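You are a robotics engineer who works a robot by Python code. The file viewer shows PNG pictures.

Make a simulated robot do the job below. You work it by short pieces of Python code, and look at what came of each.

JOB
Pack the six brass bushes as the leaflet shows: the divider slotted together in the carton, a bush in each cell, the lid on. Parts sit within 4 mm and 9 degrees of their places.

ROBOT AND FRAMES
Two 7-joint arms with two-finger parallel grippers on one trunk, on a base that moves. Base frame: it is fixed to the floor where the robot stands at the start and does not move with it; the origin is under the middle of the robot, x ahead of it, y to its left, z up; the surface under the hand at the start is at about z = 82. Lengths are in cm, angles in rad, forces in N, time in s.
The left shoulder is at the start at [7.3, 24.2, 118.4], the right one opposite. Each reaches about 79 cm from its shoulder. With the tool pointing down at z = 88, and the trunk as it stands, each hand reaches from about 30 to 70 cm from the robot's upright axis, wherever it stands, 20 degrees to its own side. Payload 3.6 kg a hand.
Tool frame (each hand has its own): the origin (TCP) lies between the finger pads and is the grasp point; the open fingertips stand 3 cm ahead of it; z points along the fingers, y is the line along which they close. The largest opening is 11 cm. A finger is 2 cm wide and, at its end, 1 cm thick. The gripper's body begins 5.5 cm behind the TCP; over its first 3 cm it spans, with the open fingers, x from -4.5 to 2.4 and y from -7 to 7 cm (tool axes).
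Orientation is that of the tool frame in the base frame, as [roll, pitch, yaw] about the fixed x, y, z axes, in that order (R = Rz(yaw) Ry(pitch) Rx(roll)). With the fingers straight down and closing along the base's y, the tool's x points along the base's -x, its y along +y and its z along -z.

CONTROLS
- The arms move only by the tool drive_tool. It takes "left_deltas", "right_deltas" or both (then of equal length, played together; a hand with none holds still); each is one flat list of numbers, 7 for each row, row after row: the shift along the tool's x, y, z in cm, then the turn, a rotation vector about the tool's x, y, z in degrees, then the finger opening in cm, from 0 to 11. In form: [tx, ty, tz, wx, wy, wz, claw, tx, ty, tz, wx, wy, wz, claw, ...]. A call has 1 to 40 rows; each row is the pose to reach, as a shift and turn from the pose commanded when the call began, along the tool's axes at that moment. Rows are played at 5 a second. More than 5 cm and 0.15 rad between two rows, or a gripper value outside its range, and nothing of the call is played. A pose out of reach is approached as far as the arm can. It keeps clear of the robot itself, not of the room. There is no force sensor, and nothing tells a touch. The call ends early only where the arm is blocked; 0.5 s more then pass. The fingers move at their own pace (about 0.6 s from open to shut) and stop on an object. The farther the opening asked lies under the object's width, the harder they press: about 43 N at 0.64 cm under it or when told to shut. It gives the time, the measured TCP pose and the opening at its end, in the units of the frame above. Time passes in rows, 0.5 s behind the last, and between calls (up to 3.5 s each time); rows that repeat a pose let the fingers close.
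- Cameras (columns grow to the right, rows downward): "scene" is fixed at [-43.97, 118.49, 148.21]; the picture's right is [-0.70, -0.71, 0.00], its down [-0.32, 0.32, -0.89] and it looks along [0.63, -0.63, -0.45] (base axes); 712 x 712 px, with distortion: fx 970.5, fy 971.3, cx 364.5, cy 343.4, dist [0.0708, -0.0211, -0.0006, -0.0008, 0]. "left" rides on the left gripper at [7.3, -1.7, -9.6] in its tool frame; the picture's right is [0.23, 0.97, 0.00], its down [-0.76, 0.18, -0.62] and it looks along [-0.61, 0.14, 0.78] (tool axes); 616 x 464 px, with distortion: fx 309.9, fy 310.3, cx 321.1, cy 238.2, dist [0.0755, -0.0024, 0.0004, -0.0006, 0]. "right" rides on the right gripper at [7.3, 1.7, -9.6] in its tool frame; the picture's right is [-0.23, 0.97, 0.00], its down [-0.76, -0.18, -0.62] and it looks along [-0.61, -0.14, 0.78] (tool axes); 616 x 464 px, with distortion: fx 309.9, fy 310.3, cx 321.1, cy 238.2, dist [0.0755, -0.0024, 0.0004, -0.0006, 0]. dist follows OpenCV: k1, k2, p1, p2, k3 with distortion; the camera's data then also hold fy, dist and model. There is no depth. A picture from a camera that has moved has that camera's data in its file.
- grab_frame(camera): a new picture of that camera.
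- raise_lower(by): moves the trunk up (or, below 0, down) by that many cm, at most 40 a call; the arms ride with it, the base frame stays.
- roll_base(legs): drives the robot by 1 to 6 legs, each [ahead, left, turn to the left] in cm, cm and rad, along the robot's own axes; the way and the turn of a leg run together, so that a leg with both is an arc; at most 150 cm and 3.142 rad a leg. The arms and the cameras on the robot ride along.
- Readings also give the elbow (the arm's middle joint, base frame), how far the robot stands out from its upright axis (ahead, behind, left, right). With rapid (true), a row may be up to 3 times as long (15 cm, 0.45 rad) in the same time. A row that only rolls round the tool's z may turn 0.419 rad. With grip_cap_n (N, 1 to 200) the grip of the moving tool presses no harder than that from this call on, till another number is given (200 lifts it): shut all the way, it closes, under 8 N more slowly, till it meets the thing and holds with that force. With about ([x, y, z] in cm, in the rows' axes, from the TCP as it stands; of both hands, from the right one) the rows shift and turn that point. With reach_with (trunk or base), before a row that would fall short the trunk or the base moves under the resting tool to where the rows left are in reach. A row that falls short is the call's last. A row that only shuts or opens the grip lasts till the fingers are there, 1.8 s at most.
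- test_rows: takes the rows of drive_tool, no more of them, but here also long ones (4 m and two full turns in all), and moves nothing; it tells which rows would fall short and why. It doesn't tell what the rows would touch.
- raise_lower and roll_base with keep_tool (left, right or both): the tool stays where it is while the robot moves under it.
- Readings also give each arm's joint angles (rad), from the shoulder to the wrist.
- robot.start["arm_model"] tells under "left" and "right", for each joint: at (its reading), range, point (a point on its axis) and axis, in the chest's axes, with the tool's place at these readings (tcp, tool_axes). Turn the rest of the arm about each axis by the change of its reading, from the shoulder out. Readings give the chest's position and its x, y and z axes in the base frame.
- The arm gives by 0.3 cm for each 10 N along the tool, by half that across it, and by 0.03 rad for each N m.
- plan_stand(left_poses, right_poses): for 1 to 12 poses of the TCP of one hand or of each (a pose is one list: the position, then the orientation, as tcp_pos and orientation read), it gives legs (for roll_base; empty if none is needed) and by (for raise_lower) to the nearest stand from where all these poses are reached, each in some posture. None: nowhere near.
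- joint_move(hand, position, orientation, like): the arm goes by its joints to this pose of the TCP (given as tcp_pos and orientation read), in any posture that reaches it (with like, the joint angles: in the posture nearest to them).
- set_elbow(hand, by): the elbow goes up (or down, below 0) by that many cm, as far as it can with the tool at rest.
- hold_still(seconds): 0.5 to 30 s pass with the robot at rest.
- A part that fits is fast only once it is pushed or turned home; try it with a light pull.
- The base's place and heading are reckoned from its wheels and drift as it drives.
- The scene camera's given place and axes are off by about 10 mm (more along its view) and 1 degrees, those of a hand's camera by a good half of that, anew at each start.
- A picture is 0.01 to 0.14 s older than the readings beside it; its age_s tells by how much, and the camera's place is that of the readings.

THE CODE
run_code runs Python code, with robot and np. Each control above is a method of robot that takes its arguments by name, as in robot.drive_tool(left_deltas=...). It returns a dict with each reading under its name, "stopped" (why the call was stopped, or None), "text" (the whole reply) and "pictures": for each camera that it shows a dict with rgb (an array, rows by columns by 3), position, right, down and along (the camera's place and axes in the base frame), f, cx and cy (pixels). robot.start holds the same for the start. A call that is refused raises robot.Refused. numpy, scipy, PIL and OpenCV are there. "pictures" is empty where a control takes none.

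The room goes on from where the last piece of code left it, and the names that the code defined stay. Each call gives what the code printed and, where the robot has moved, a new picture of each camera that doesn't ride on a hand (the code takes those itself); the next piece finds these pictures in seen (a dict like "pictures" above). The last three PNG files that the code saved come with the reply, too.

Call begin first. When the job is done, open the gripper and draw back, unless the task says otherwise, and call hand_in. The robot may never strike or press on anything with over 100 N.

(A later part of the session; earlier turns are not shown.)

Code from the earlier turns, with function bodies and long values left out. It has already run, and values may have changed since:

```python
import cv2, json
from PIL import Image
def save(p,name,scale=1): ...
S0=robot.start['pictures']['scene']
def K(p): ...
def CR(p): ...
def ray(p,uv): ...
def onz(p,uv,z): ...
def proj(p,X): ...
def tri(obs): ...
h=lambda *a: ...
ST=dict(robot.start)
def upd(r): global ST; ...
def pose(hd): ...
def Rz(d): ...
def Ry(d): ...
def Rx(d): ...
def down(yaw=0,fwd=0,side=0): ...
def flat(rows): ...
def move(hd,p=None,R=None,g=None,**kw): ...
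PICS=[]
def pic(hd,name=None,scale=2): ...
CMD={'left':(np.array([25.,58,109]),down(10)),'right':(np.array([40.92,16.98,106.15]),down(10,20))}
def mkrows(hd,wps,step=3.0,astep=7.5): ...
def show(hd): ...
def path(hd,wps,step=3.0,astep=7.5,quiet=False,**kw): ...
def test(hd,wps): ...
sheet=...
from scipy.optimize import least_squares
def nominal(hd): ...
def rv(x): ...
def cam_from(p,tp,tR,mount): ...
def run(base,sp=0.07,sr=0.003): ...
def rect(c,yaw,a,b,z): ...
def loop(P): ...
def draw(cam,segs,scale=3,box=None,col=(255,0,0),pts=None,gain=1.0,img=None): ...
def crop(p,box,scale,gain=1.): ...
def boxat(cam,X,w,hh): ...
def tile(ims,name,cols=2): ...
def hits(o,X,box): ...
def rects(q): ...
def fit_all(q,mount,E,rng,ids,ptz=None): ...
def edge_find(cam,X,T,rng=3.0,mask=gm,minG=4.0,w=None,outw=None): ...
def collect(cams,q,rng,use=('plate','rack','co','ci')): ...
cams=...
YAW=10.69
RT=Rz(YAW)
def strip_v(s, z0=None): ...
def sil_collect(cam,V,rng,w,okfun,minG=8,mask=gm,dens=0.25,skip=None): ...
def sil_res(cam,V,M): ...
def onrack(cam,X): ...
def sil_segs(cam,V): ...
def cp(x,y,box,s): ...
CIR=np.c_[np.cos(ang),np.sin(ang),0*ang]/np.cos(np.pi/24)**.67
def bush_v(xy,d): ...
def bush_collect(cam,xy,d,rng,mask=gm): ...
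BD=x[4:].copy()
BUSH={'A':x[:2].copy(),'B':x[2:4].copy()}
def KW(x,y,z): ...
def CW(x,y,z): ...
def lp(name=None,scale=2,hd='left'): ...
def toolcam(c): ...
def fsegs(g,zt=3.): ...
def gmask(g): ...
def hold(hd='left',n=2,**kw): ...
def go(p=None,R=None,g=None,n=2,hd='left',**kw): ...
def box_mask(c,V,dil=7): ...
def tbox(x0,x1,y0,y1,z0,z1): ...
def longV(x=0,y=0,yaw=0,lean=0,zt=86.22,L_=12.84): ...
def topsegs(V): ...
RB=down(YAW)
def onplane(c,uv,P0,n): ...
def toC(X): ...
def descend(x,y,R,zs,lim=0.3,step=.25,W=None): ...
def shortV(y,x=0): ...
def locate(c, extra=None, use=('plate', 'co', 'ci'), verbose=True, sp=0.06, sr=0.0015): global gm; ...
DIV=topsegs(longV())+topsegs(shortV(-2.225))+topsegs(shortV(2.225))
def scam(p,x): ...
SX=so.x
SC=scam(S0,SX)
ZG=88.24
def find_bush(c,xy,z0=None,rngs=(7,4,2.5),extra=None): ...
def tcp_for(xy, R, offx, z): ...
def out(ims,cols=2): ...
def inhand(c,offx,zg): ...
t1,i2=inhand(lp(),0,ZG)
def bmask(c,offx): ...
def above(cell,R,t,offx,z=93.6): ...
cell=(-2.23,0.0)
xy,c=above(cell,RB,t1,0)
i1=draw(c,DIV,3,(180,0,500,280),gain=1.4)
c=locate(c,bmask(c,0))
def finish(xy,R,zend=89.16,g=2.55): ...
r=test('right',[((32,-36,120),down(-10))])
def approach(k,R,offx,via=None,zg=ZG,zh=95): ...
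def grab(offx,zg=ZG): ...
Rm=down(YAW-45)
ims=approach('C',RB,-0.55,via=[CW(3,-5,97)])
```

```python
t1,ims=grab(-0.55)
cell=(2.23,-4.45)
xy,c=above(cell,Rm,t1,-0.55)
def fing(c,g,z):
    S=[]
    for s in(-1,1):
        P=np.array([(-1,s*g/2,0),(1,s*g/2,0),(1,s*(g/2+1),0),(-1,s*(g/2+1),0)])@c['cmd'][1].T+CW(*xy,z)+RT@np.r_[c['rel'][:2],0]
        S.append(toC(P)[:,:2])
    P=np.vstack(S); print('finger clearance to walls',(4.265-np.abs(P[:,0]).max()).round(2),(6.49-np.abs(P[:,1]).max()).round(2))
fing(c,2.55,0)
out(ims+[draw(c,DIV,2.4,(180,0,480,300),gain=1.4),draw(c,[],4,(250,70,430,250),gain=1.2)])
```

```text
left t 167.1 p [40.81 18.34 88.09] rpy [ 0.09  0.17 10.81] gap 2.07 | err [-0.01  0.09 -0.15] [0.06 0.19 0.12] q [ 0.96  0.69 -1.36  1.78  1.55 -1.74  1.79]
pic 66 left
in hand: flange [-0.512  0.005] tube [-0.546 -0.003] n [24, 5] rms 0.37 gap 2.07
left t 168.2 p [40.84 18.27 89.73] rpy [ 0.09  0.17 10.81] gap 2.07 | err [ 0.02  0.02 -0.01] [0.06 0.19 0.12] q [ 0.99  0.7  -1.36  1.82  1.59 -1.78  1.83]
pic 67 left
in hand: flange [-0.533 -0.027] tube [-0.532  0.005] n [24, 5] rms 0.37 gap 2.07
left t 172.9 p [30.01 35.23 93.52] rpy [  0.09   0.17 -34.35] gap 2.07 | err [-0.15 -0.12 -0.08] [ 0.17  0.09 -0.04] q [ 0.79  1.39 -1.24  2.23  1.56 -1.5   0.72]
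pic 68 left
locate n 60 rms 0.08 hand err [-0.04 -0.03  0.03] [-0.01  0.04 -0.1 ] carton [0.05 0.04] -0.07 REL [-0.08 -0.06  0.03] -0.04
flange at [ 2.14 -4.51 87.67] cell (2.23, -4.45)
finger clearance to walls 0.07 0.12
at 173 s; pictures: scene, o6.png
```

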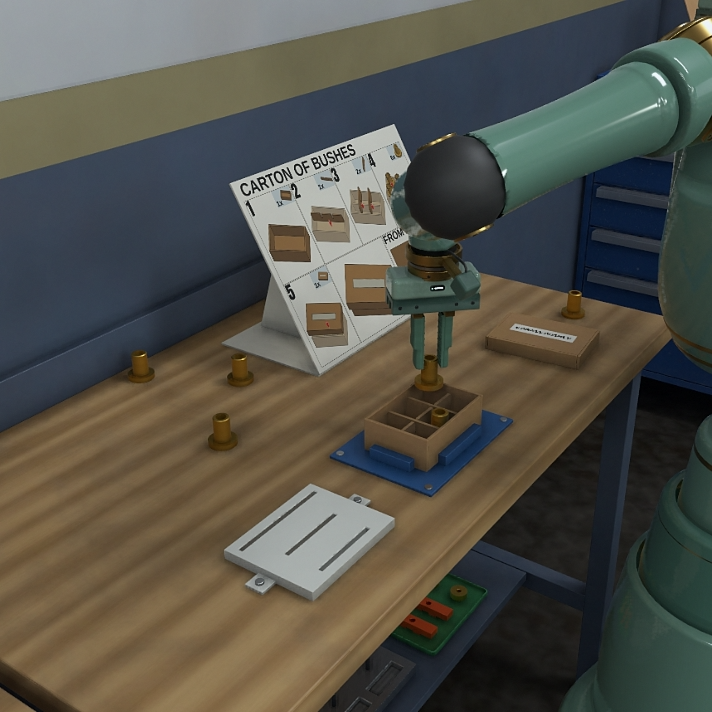

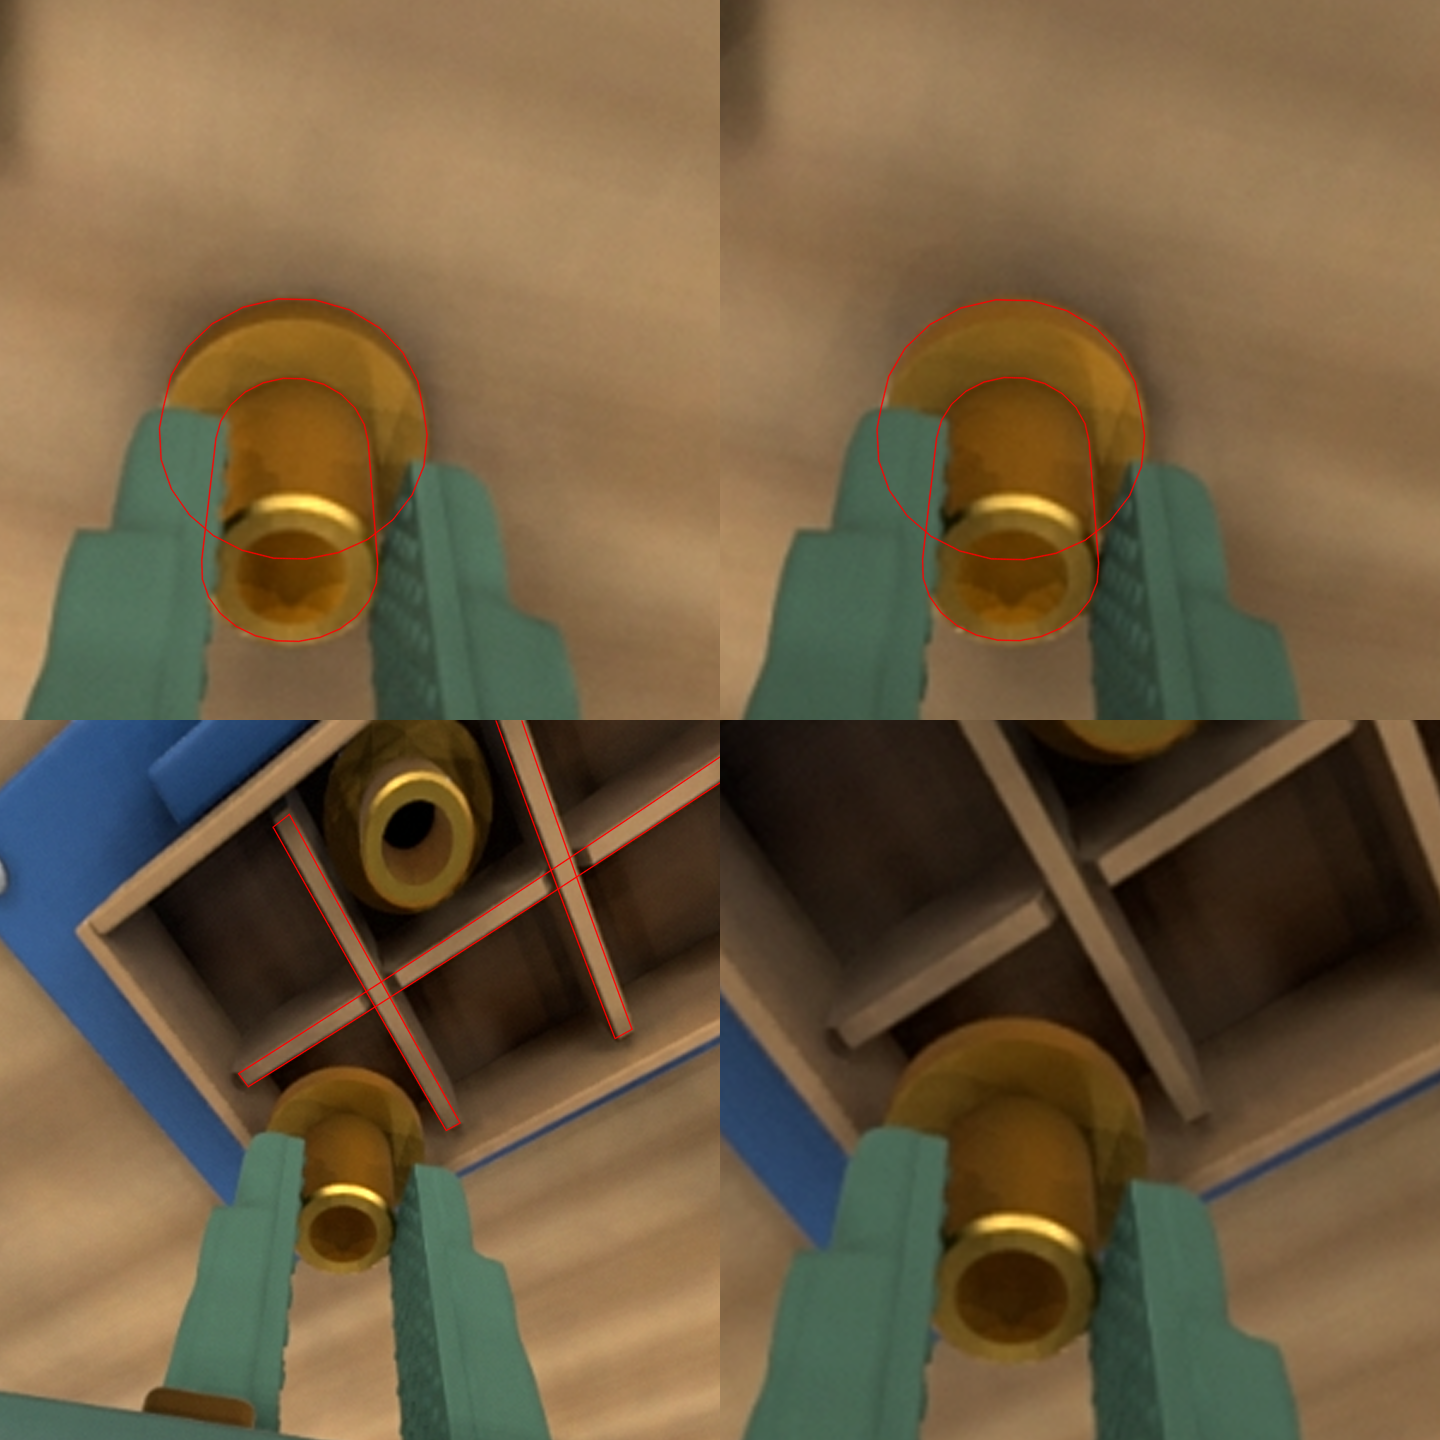

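```python
xy=xy-(RT.T@Rm@np.array([0,0.035,0]))[:2]
ok=descend(*xy,Rm,[93.2,92.7,92.3,91.9,91.5])
if ok: out(finish(xy,Rm,g=2.5))
```

```text
93.2 lag [-0.07 -0.13 -0.07] gap 2.07
92.7 lag [-0.08  0.02 -0.07] gap 2.07
92.3 lag [ 0.02  0.06 -0.2 ] gap 2.07
91.9 lag [-0.14  0.16 -0.02] gap 2.07
91.5 lag [0.04 0.08 0.  ] gap 2.07
90.6 lag [-0.09 -0.04 -0.09] gap 2.07
89.8 lag [-0.12 -0.02 -0.09] gap 2.07
89.4 lag [-0.14 -0.   -0.06] gap 2.07
89.16 lag [-0.17  0.02  0.02] gap 2.07
pic 69 left
left t 181.2 p [30.1  35.4  89.22] rpy [  0.03   0.23 -34.24] gap 2.51 | err [-0.12  0.    0.06] [0.16 0.17 0.07] q [ 0.71  1.33 -1.27  2.13  1.44 -1.4   0.68]
pic 70 left
left t 183.1 p [30.17 35.33 96.06] rpy [  0.15   0.11 -34.24] gap 4.97 | err [-0.05 -0.07  0.06] [0.19 0.01 0.07] q [ 0.82  1.43 -1.2   2.27  1.64 -1.56  0.73]
pic 71 left
locate n 112 rms 0.09 hand err [-0.04  0.04  0.07] [ 0.07 -0.01 -0.05] carton [ 0.08 -0.01] 0.44 REL [-0.16  0.03  0.07] -0.49
at 183 s; pictures: scene, o7.png
```

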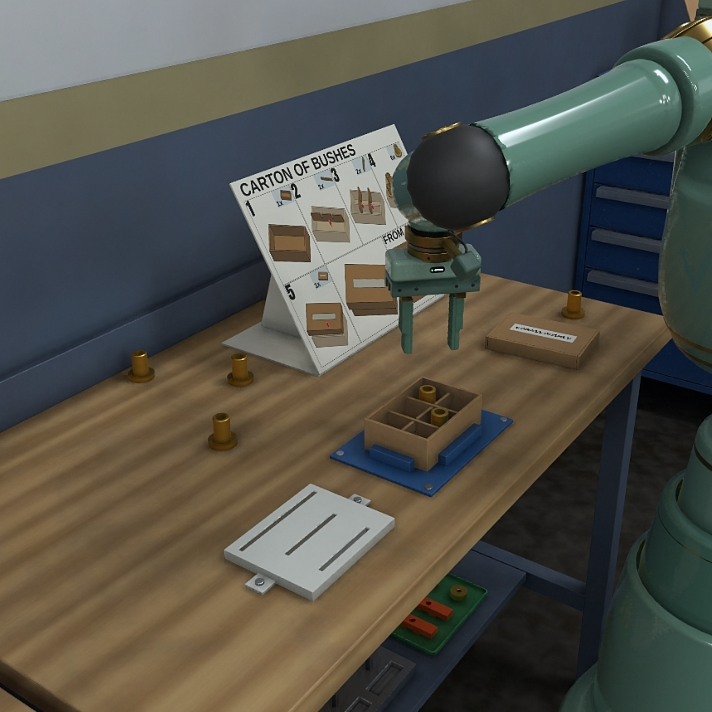

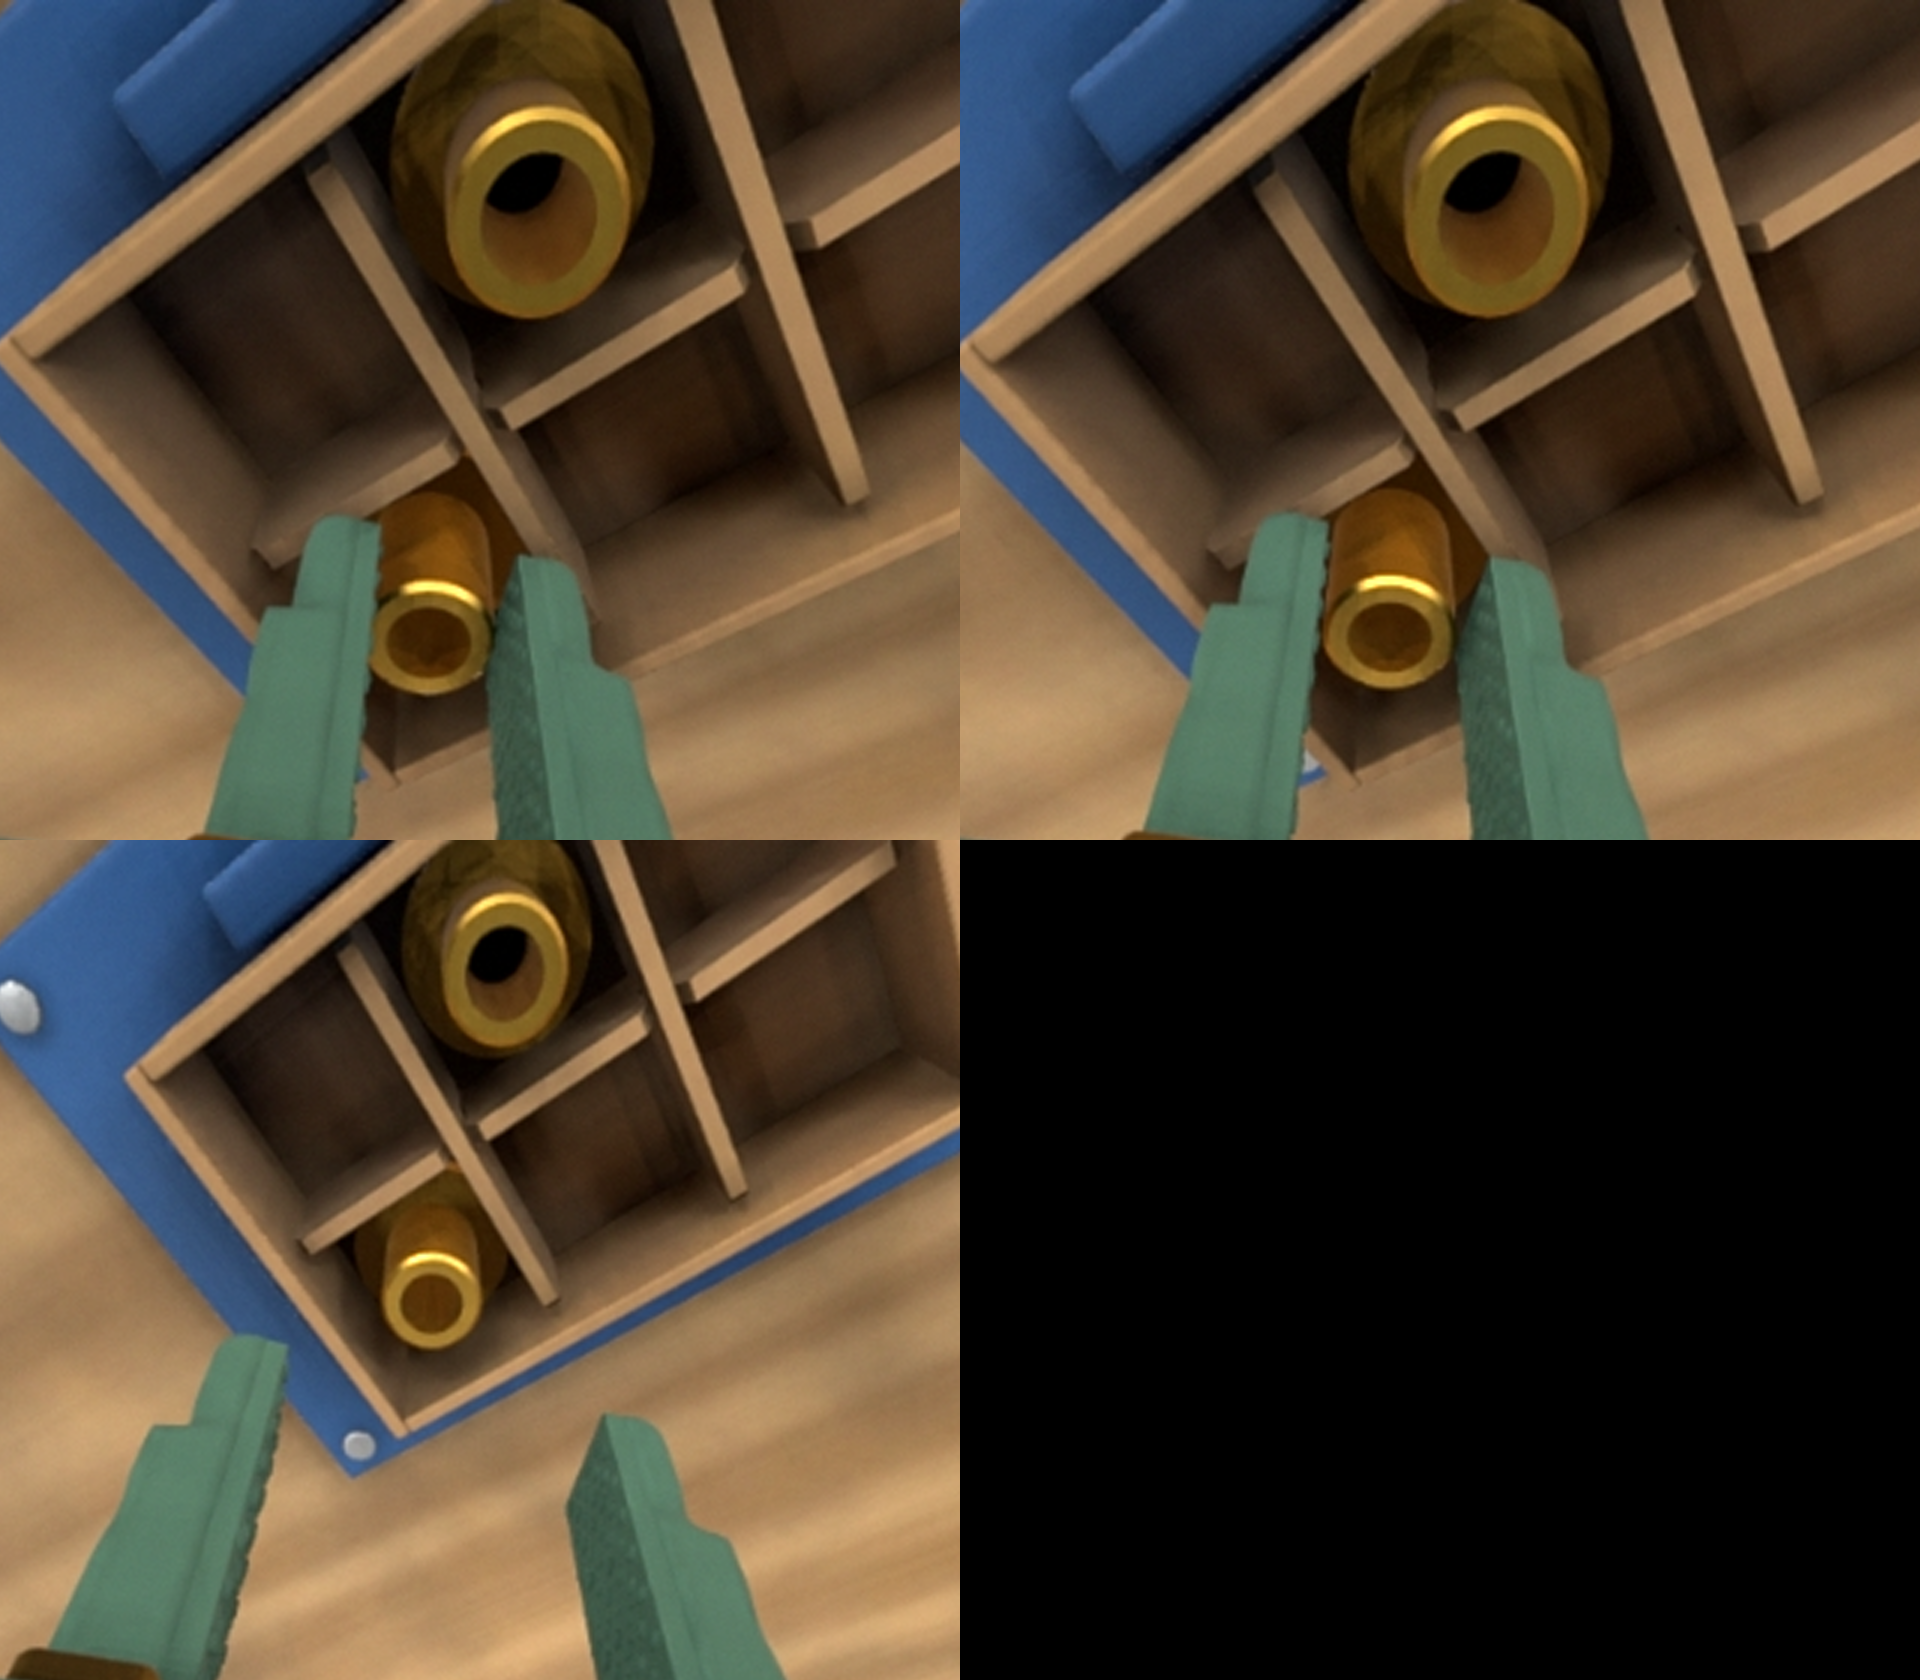

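```python
DV={'L':np.array([0.,0]),'R':np.array([-2.225,0]),'F':np.array([2.225,0])}
def divV(k,d): return longV(d[0],0,d[1]) if k=='L' else longV(0,d[0],90+d[1],L_=8.37)
def fit_div(c,extra=None):
    m=gmask(c['gap']); 
    if extra is not None: m=m|extra
    for cell in FILLED:
        mm=np.zeros_like(m); cv2.fillConvexPoly(mm,cv2.convexHull(proj(c,np.vstack([CIR*1.25+CW(*cell,z) for z in(86.2,86.9)])).astype(np.int32)),1); m=m|mm
    for k in DV:
        d=DV[k].copy()
        for rng in(3.5,2):
            V=divV(k,d); M=[]
            for a,b,o in((2,3,8),(8,9,2)):
                ts=np.linspace(.03,.97,30); X=V[a]+ts[:,None]*(V[b]-V[a]); T=(V[b]-V[a])/np.linalg.norm(V[b]-V[a])
                uv,n,ok=edge_find(c,X,np.tile(T,(30,1)),rng,mask=m,minG=5,w=(-.6,-.6,-.4),outw=(V[a]-V[o])/.4)
                Xl=toC(X); ok&=(np.abs(np.abs(Xl[:,1])-2.225)>.7) if k=='L' else (np.abs(Xl[:,0])>.5)
                oo=c['position']; Y=toC(oo+(X-oo)*((87.1-oo[2])/(X[:,2]-oo[2]))[:,None]); ok&=(np.abs(Y[:,0])<4.1)&(np.abs(Y[:,1])<6.35)
                M+=[(a,b,ts[j],uv[j],n[j]) for j in np.where(ok)[0]]
            so=least_squares(lambda x:np.r_[sil_res(c,divV(k,x),M)/.3,(x-DV[k])/[.1,1.5]],d,loss='soft_l1'); d=so.x
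        print('  div',k,d.round(2),len(M),end=';'); DV[k]=d
    print()
def divsegs(): return sum([topsegs(divV(k,d)) for k,d in DV.items()],[])
def cellc(sx,iy):
    x,y=sx*2.23,iy*4.45
    xl=DV['L'][0]-np.tan(np.radians(DV['L'][1]))*y
    yr=DV['R'][0]+np.tan(np.radians(DV['R'][1]))*x; yf=DV['F'][0]+np.tan(np.radians(DV['F'][1]))*x
    xs=sorted([xl+sx*.2,sx*4.265]); ys={-1:(-6.49,yr-.2),0:(yr+.2,yf-.2),1:(yf+.2,6.49)}[iy]
    print('cell size',round(xs[1]-xs[0],2),round(ys[1]-ys[0],2),'centre',round(np.mean(xs),2),round(np.mean(ys),2))
    return np.array([np.mean(xs),np.mean(ys)])
FILLED=[(-2.23,0),(2.23,-4.45)]
c=locate(cams[71]); fit_div(c); i0=draw(c,divsegs(),3,(200,0,440,240),gain=1.4)
def above(sx,iy,R,t,offx,z=93.6,hb=5.96):
    cell=np.array([sx*2.23,iy*4.45])
    tgt=CW(cell[0],cell[1],z)-R@np.array([t[0],t[1],0])
    p=CMD['left'][0].copy(); p[2]=max(p[2],96)
    path('left',[(p,None)],step=2,quiet=True)
    path('left',[(np.r_[tgt[:2],96],R)],step=2.5,astep=6,quiet=True)
    go(tgt,R,step=.8,n=3)
    c=lp(); bm=bmask(c,offx); c=locate(c,bm); fit_div(c,bm); cell=cellc(sx,iy)
    bot=c['atp']+c['atR']@np.array([t[0],t[1],hb]); print('flange at',toC(bot).round(2))
    xy=toC(tgt)[:2]+(np.array(cell)-toC(bot)[:2])
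    return xy,c
ims=approach('B',RB,0.55,via=[CW(5,5,97)])
out([i0]+ims)
```

```text
locate n 112 rms 0.09 hand err [-0.04  0.04  0.07] [ 0.07 -0.01 -0.05] carton [ 0.08 -0.01] 0.44 REL [-0.16  0.03  0.07] -0.49
  div L [-0.03 -0.55] 48;  div R [-2.25  0.77] 52;  div F [ 2.24 -0.59] 43;
left t 186.2 p [45.81 58.18 95.09] rpy [-0.15  0.29 10.75] gap 4.97 | err [0.01 0.15 0.09] [-0.2   0.25  0.06] q [ 1.02  1.12 -1.07  1.01  1.88 -1.65  0.53]
pic 72 left
bush [45.153 57.928] moved [-0.097 -0.031] n 38 rms 0.36
left t 187.9 p [45.64 58.04 90.4 ] rpy [ 0.09  0.06 10.69] gap 4.97 | err [-0.06  0.04 -0.1 ] [0.08 0.07 0.  ] q [ 0.96  1.05 -1.07  0.92  1.82 -1.53  0.44]
pic 73 left
numpy/_core/fromnumeric.py:3860: RuntimeWarning: Mean of empty slice.
  return _methods._mean(a, axis=axis, dtype=dtype,
numpy/_core/_methods.py:144: RuntimeWarning: invalid value encountered in scalar divide
  ret = ret.dtype.type(ret / rcount)
bush [45.153 57.928] moved [0. 0.] n 0 rms nan
left t 189.1 p [45.66 57.9  88.21] rpy [ 0.21  0.17 10.69] gap 4.97 | err [-0.04 -0.1  -0.03] [0.17 0.21 0.  ] q [ 0.93  1.   -1.06  0.84  1.8  -1.48  0.39]
pic 74 left
bush [45.153 57.928] moved [0. 0.] n 0 rms nan
at 189 s; pictures: scene, o8.png
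```

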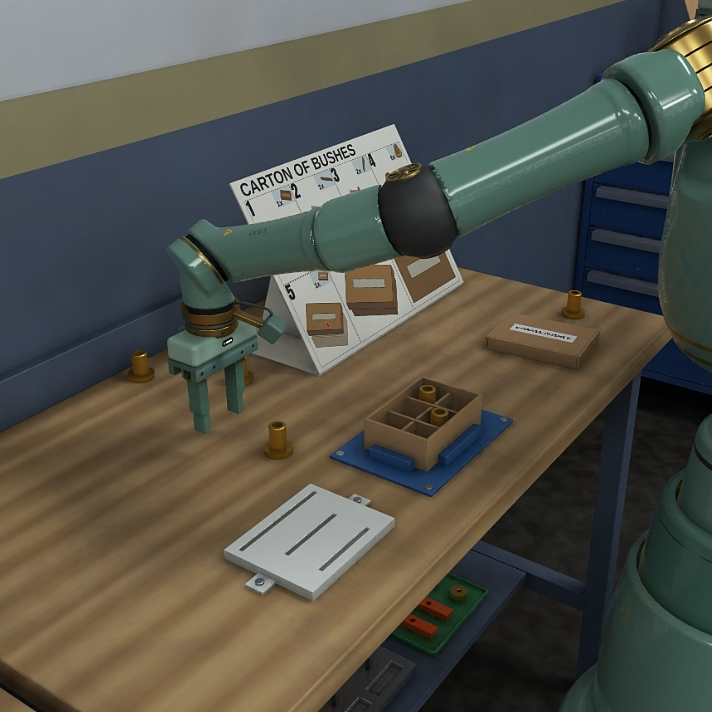

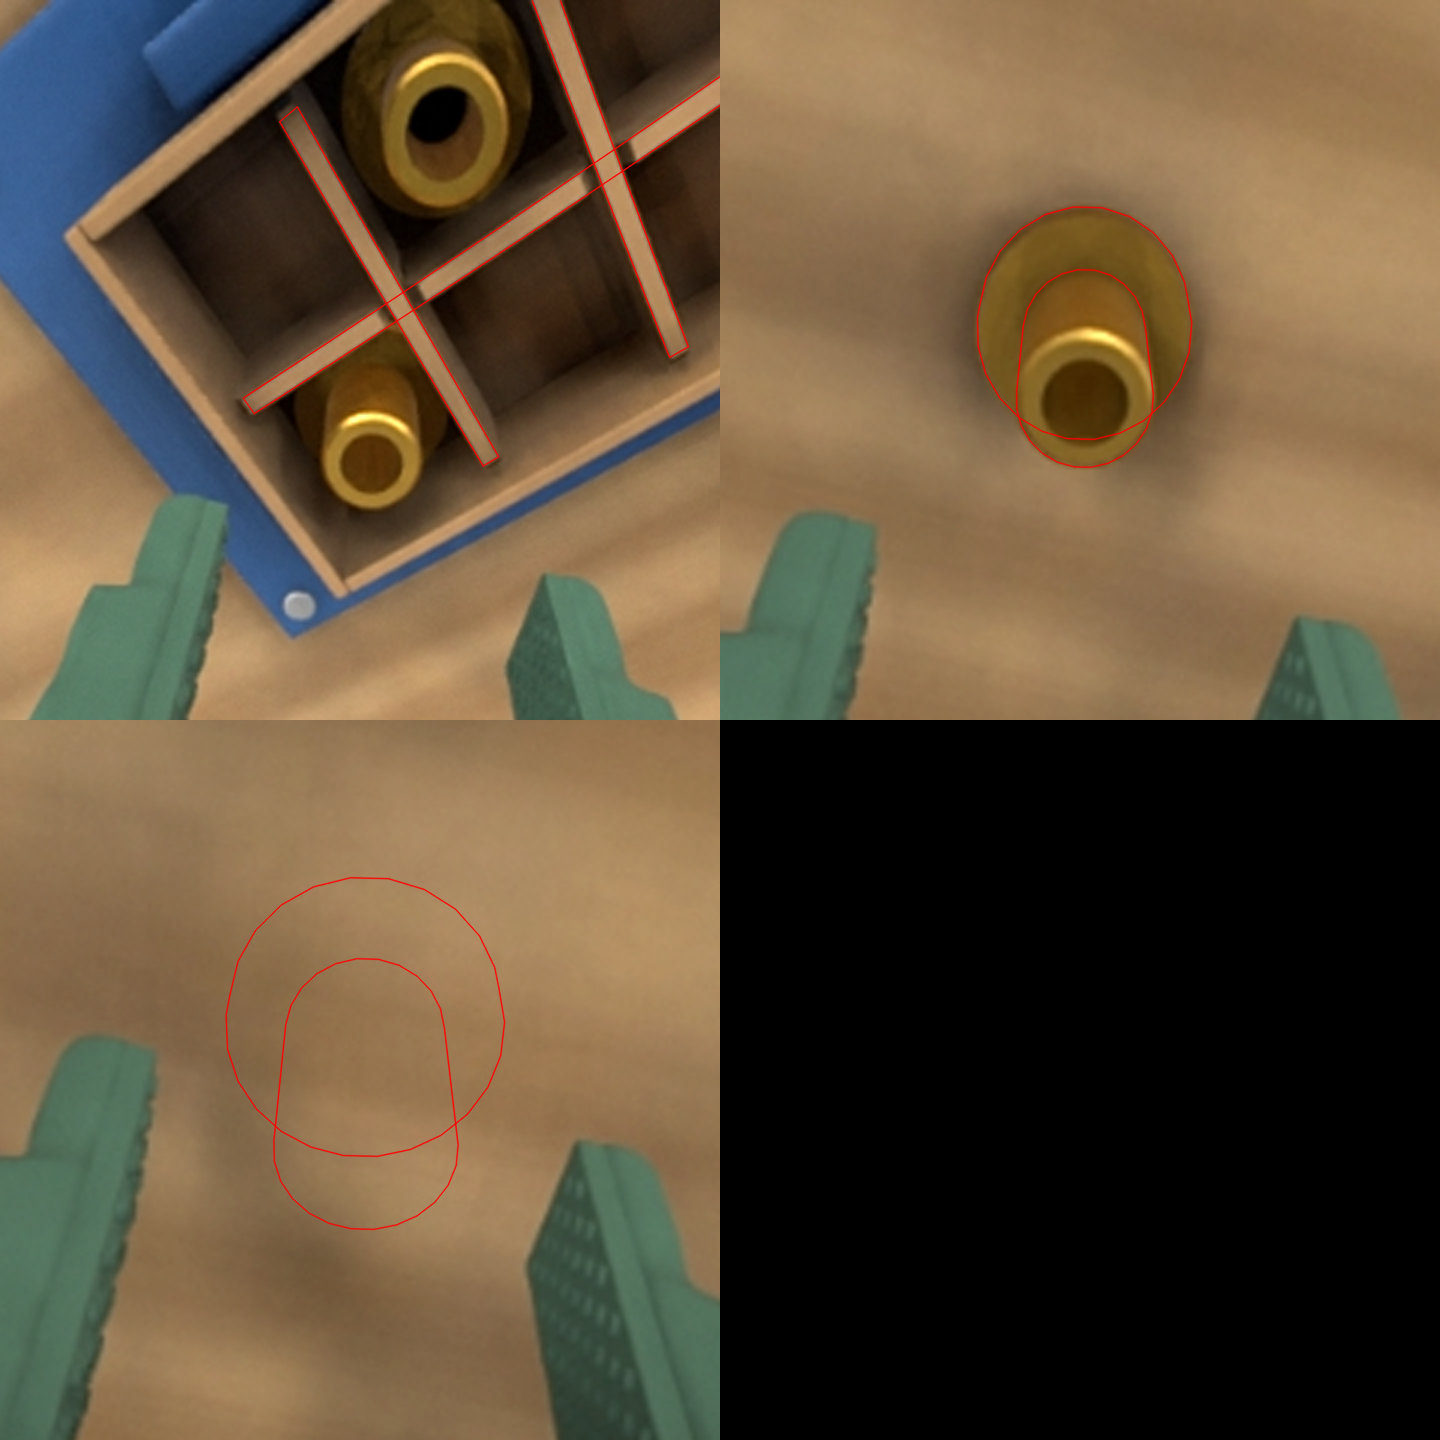

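```python
go(CMD['left'][0]+[0,0,7],step=1.5)
sp=pic('scene'); sc=scam(sp,SX)
print('B now',onz(sc,[(277.5,424.5)],86.12))
c=lp()
sheet([PICS[72],PICS[73],PICS[74],c],'m1.png',1.25)
d=np.abs(sp['rgb'].astype(int)-S0['rgb'].astype(int)).sum(2)
Image.fromarray(np.hstack([crop(sc,(100,270,640,620),1.7),crop(SC,(100,270,640,620),1.7)])).save('m2.png')
```

```text
left t 190.6 p [45.68 57.93 95.25] rpy [ 0.26  0.06 10.92] gap 4.97 | err [-0.02 -0.07  0.01] [0.25 0.11 0.23] q [ 1.    1.12 -1.04  1.04  1.87 -1.66  0.55]
pic 75 scene
B now [[38.718 54.124 86.12 ]]
pic 76 left
at 191 s; pictures: scene, m1.png, m2.png
```

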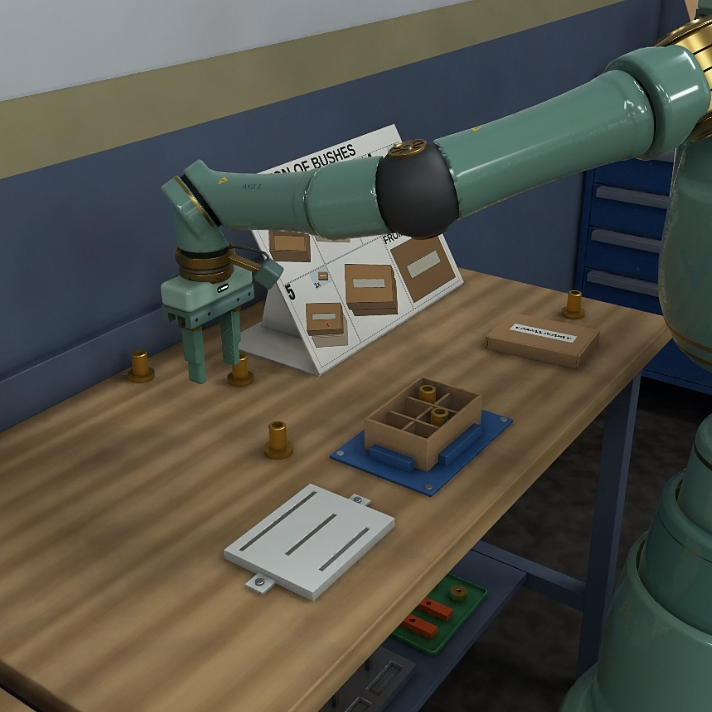

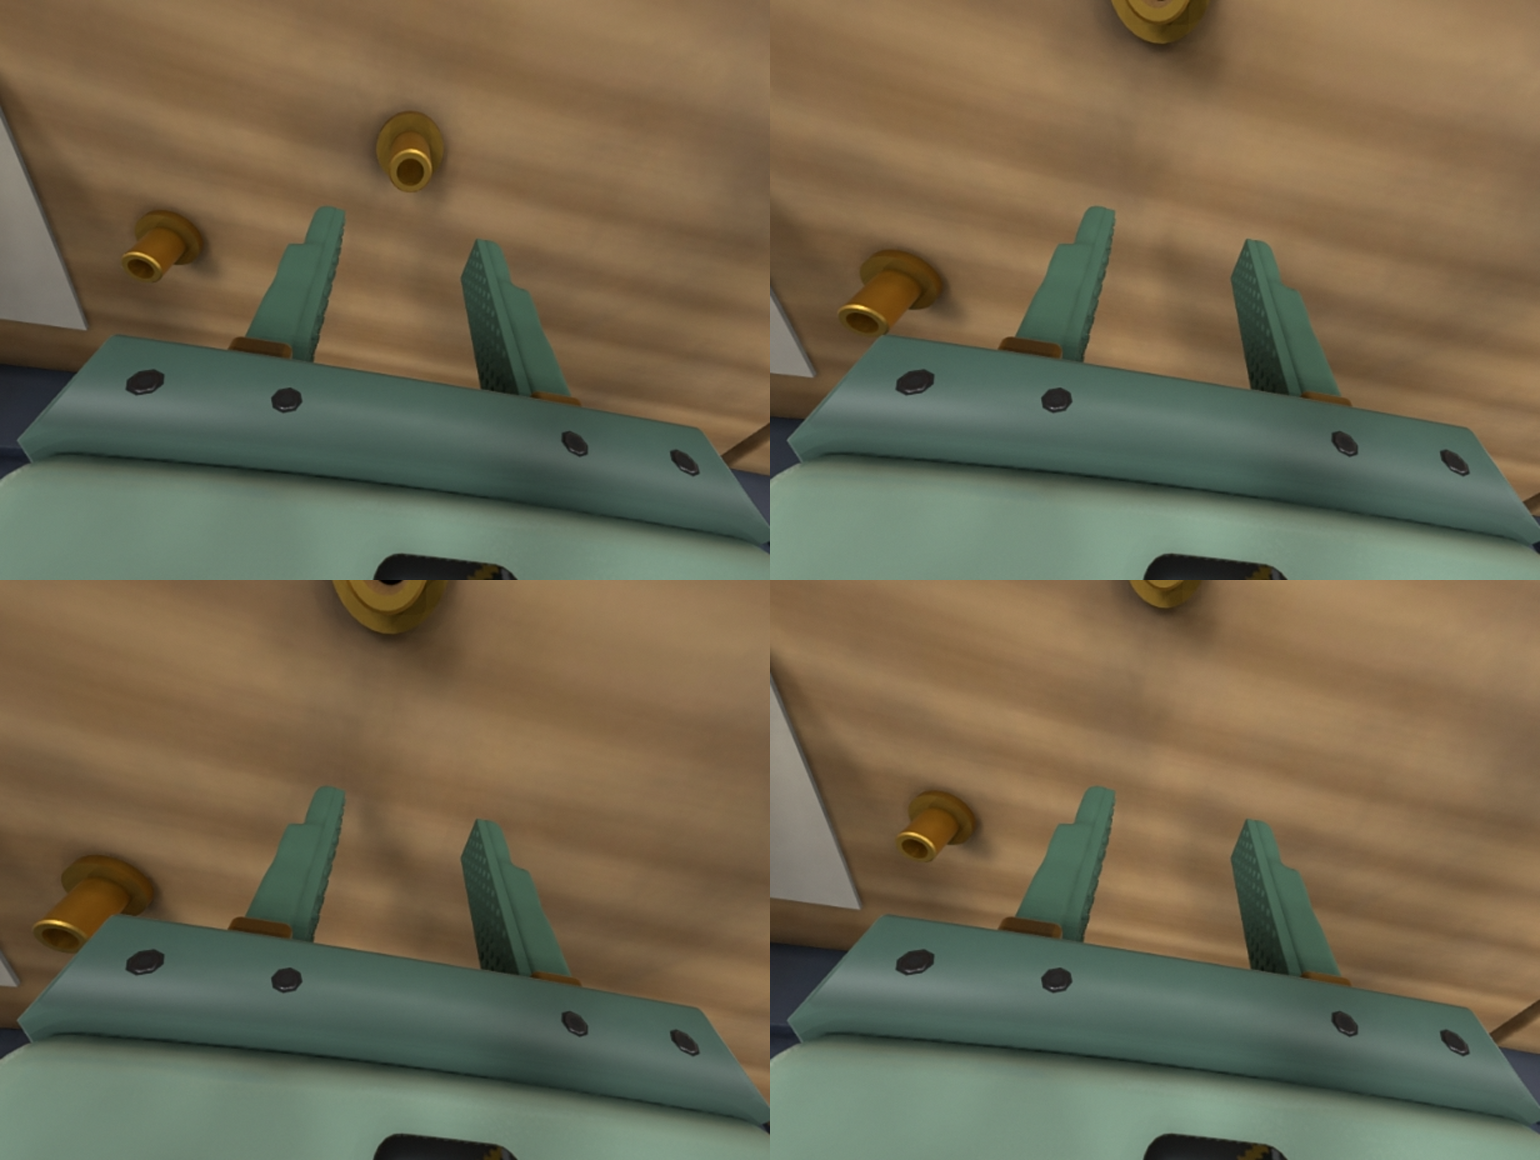

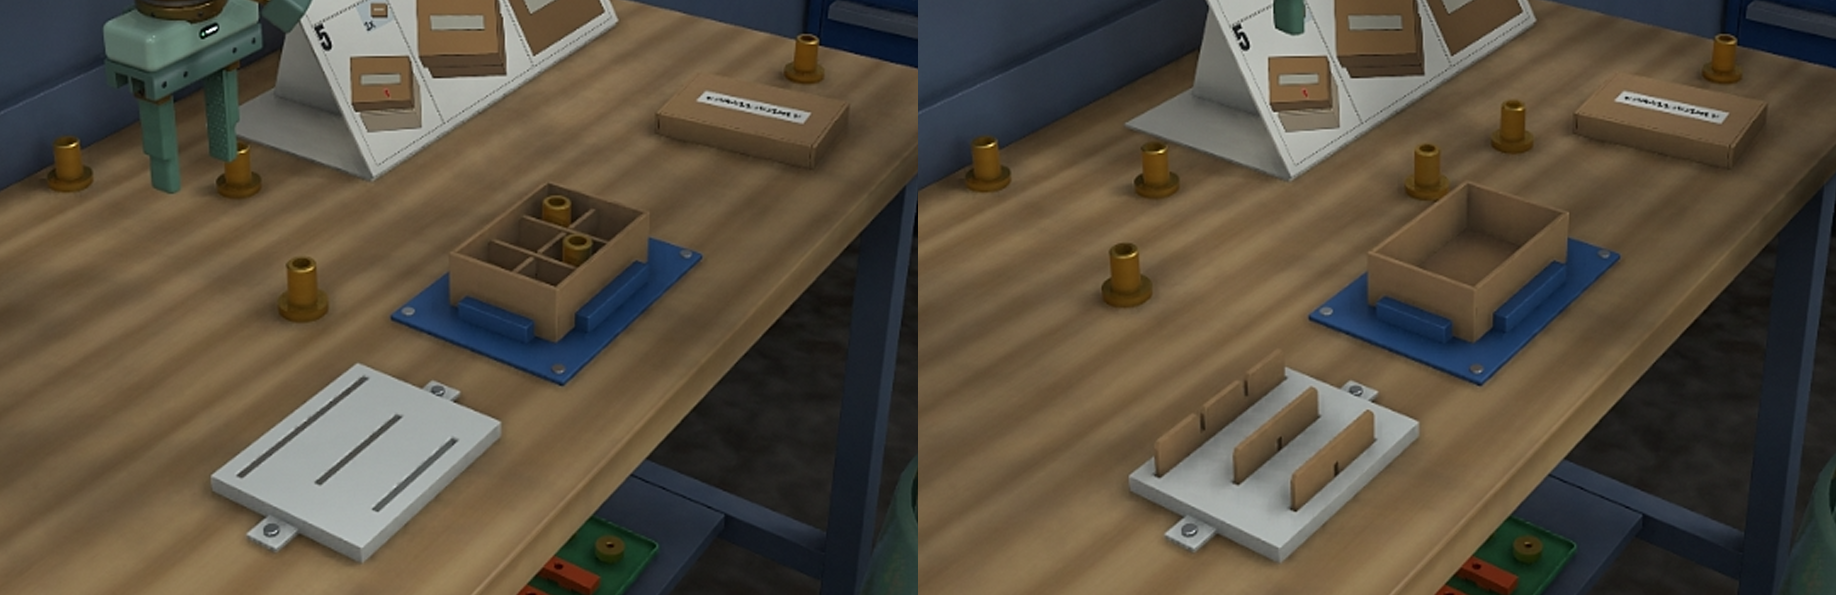

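```python
_fb=find_bush
def find_bush(c,xy,z0=None,rngs=(7,4,2.5),extra=None):
    x,im=_fb(c,xy,z0,rngs)
    d=BD.copy()
    if z0 is not None: d[0]=z0
    MM=bush_collect(c,x,d,2.5,gmask(c['gap']) if c['cam']=='left' else None)
    if sum(len(m) for m in MM)<22: out([draw(c,[],2)],1); raise RuntimeError('bush not found where expected')
    return x,im
BUSH['B']=np.array([38.7,54.1])
BUSH['D']=onz(cams[76],[((915-770+.5)/1.25-.5,(849-580+.5)/1.25-.5)],86.12)[0,:2]; print(BUSH['D'])
ims=approach('B',RB,0.55)
out(ims)
```

```text
[57.195 45.898]
left t 191.7 p [39.06 54.21 95.02] rpy [ 0.38 -0.06 10.92] gap 4.97 | err [-0.19  0.04  0.02] [0.38 0.01 0.23] q [ 0.83  1.37 -1.07  1.5   1.87 -1.5   0.74]
pic 77 left
bush [38.705 54.216] moved [0.005 0.116] n 38 rms 0.44
left t 193.4 p [39.24 54.29 90.44] rpy [ 0.15  0.17 10.92] gap 4.97 | err [-0.01  0.01 -0.06] [0.11 0.2  0.23] q [ 0.77  1.3  -1.09  1.4   1.81 -1.4   0.67]
pic 78 left
bush [38.645 54.242] moved [-0.061  0.026] n 36 rms 0.44
left t 194.5 p [39.18 54.26 88.14] rpy [ 0.26  0.17 10.92] gap 4.97 | err [-0.01 -0.05 -0.1 ] [0.23 0.22 0.23] q [ 0.81  1.28 -1.18  1.36  1.79 -1.32  0.63]
pic 79 left
bush [38.663 54.285] moved [0.019 0.043] n 48 rms 0.54
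at 195 s; pictures: scene, o9.png
```

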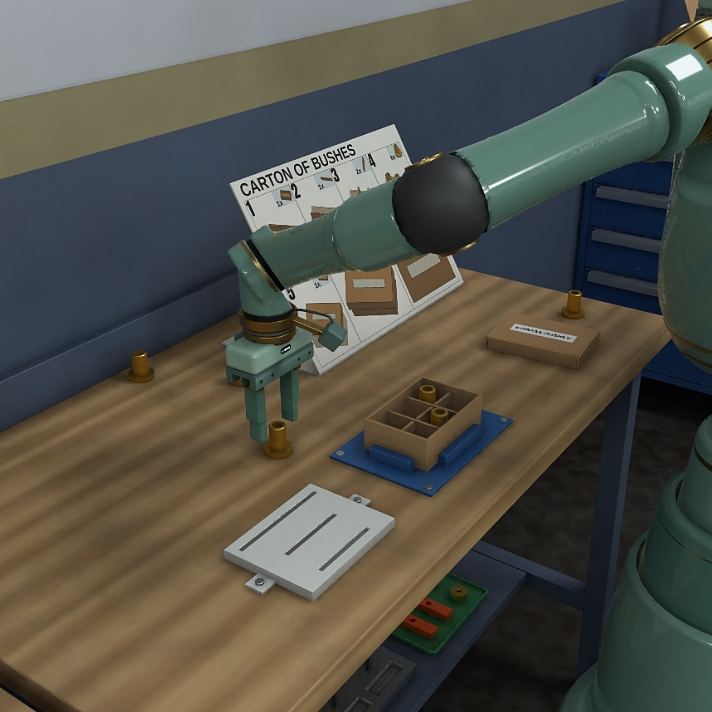

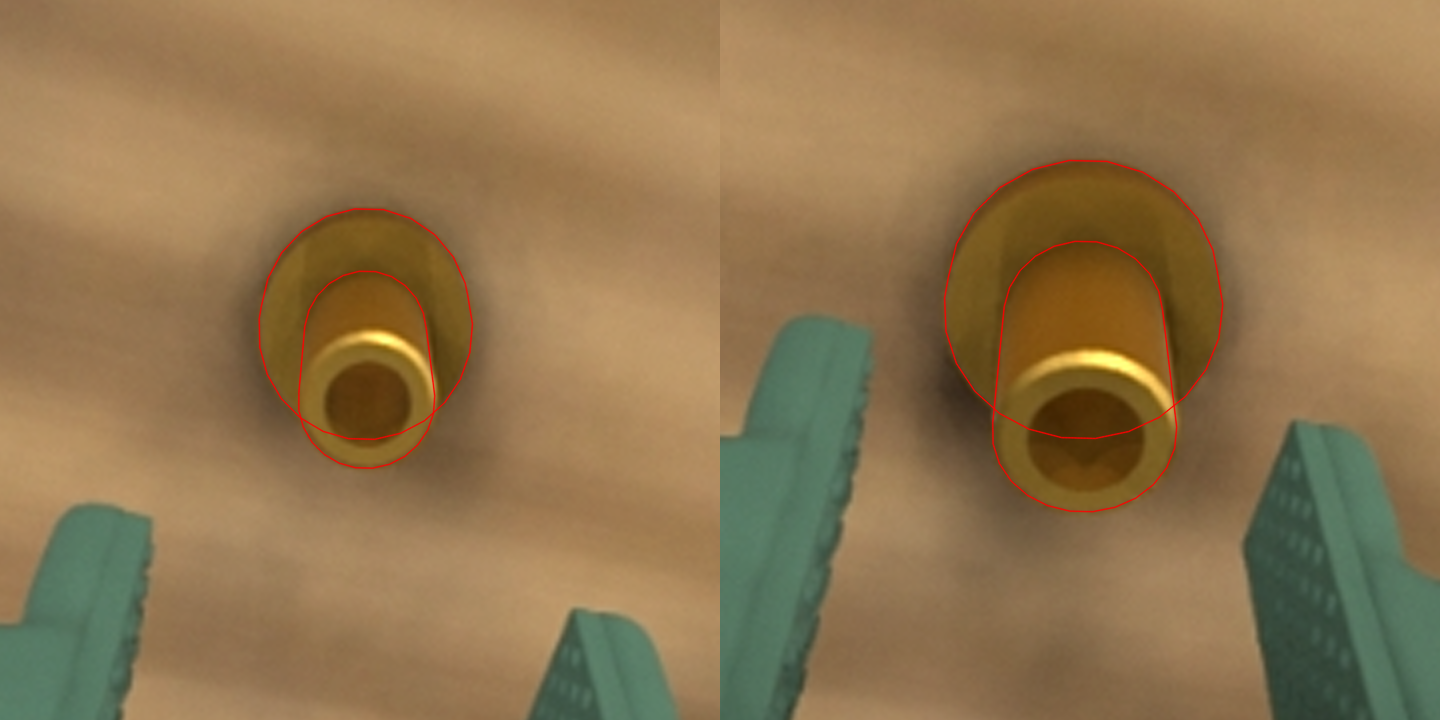

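```python
def grab(offx,zg=ZG):
    go(None,None,2.7,n=1,grip_cap_n=30,quiet=True)
    go(None,None,0.0,n=6)
    assert 1.9<ST['left_finger_gap']<2.3
    t0,i1=inhand(lp(),offx,zg)
    go(CMD['left'][0]+[0,0,1.5],step=.5)
    t1,i2=inhand(lp(),offx,zg)
    t=(t0+t1)/2; t[1]=(t[1]+0.01)/2
    return t,[i1,i2]
t1,ims=grab(0.55)
xy,c=above(-1,1,Rm,t1,0.55)
fing(c,2.5,0)
out(ims+[draw(c,divsegs(),2.4,(180,0,480,300),gain=1.4),draw(c,[],4,(250,70,430,250),gain=1.2)])
```

```text
left t 198.1 p [39.18 54.17 88.25] rpy [ 0.21  0.34 10.69] gap 2.09 | err [-0.01 -0.14  0.01] [0.14 0.38 0.  ] q [ 0.81  1.28 -1.18  1.36  1.8  -1.32  0.64]
pic 80 left
in hand: flange [0.575 0.022] tube [0.525 0.051] n [34, 5] rms 0.18 gap 2.09
left t 199.2 p [39.12 54.39 89.75] rpy [ 0.21  0.23 10.69] gap 2.09 | err [-0.07  0.08  0.01] [0.16 0.26 0.  ] q [ 0.82  1.31 -1.17  1.4   1.82 -1.36  0.66]
pic 81 left
in hand: flange [0.575 0.021] tube [0.524 0.038] n [35, 5] rms 0.39 gap 2.09
left t 203.9 p [24.88 42.72 93.72] rpy [  0.09   0.   -34.12] gap 2.09 | err [-0.14  0.11  0.12] [ 0.08 -0.05  0.19] q [ 0.68  1.69 -1.28  2.24  1.51 -1.17  0.41]
pic 82 left
locate n 64 rms 0.09 hand err [-0.03 -0.03  0.07] [-0.03  0.01  0.07] carton [ 0.08 -0.02] 0.46 REL [-0.07  0.    0.07] -0.39
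  div L [-0.03 -0.55] 0;  div R [-2.27  0.76] 21;  div F [ 2.22 -0.56] 3;
cell size 4.08 4.05 centre -2.22 4.47
flange at [-2.3   4.45 87.71]
finger clearance to walls 0.13 0.14
at 204 s; pictures: scene, o10.png
```

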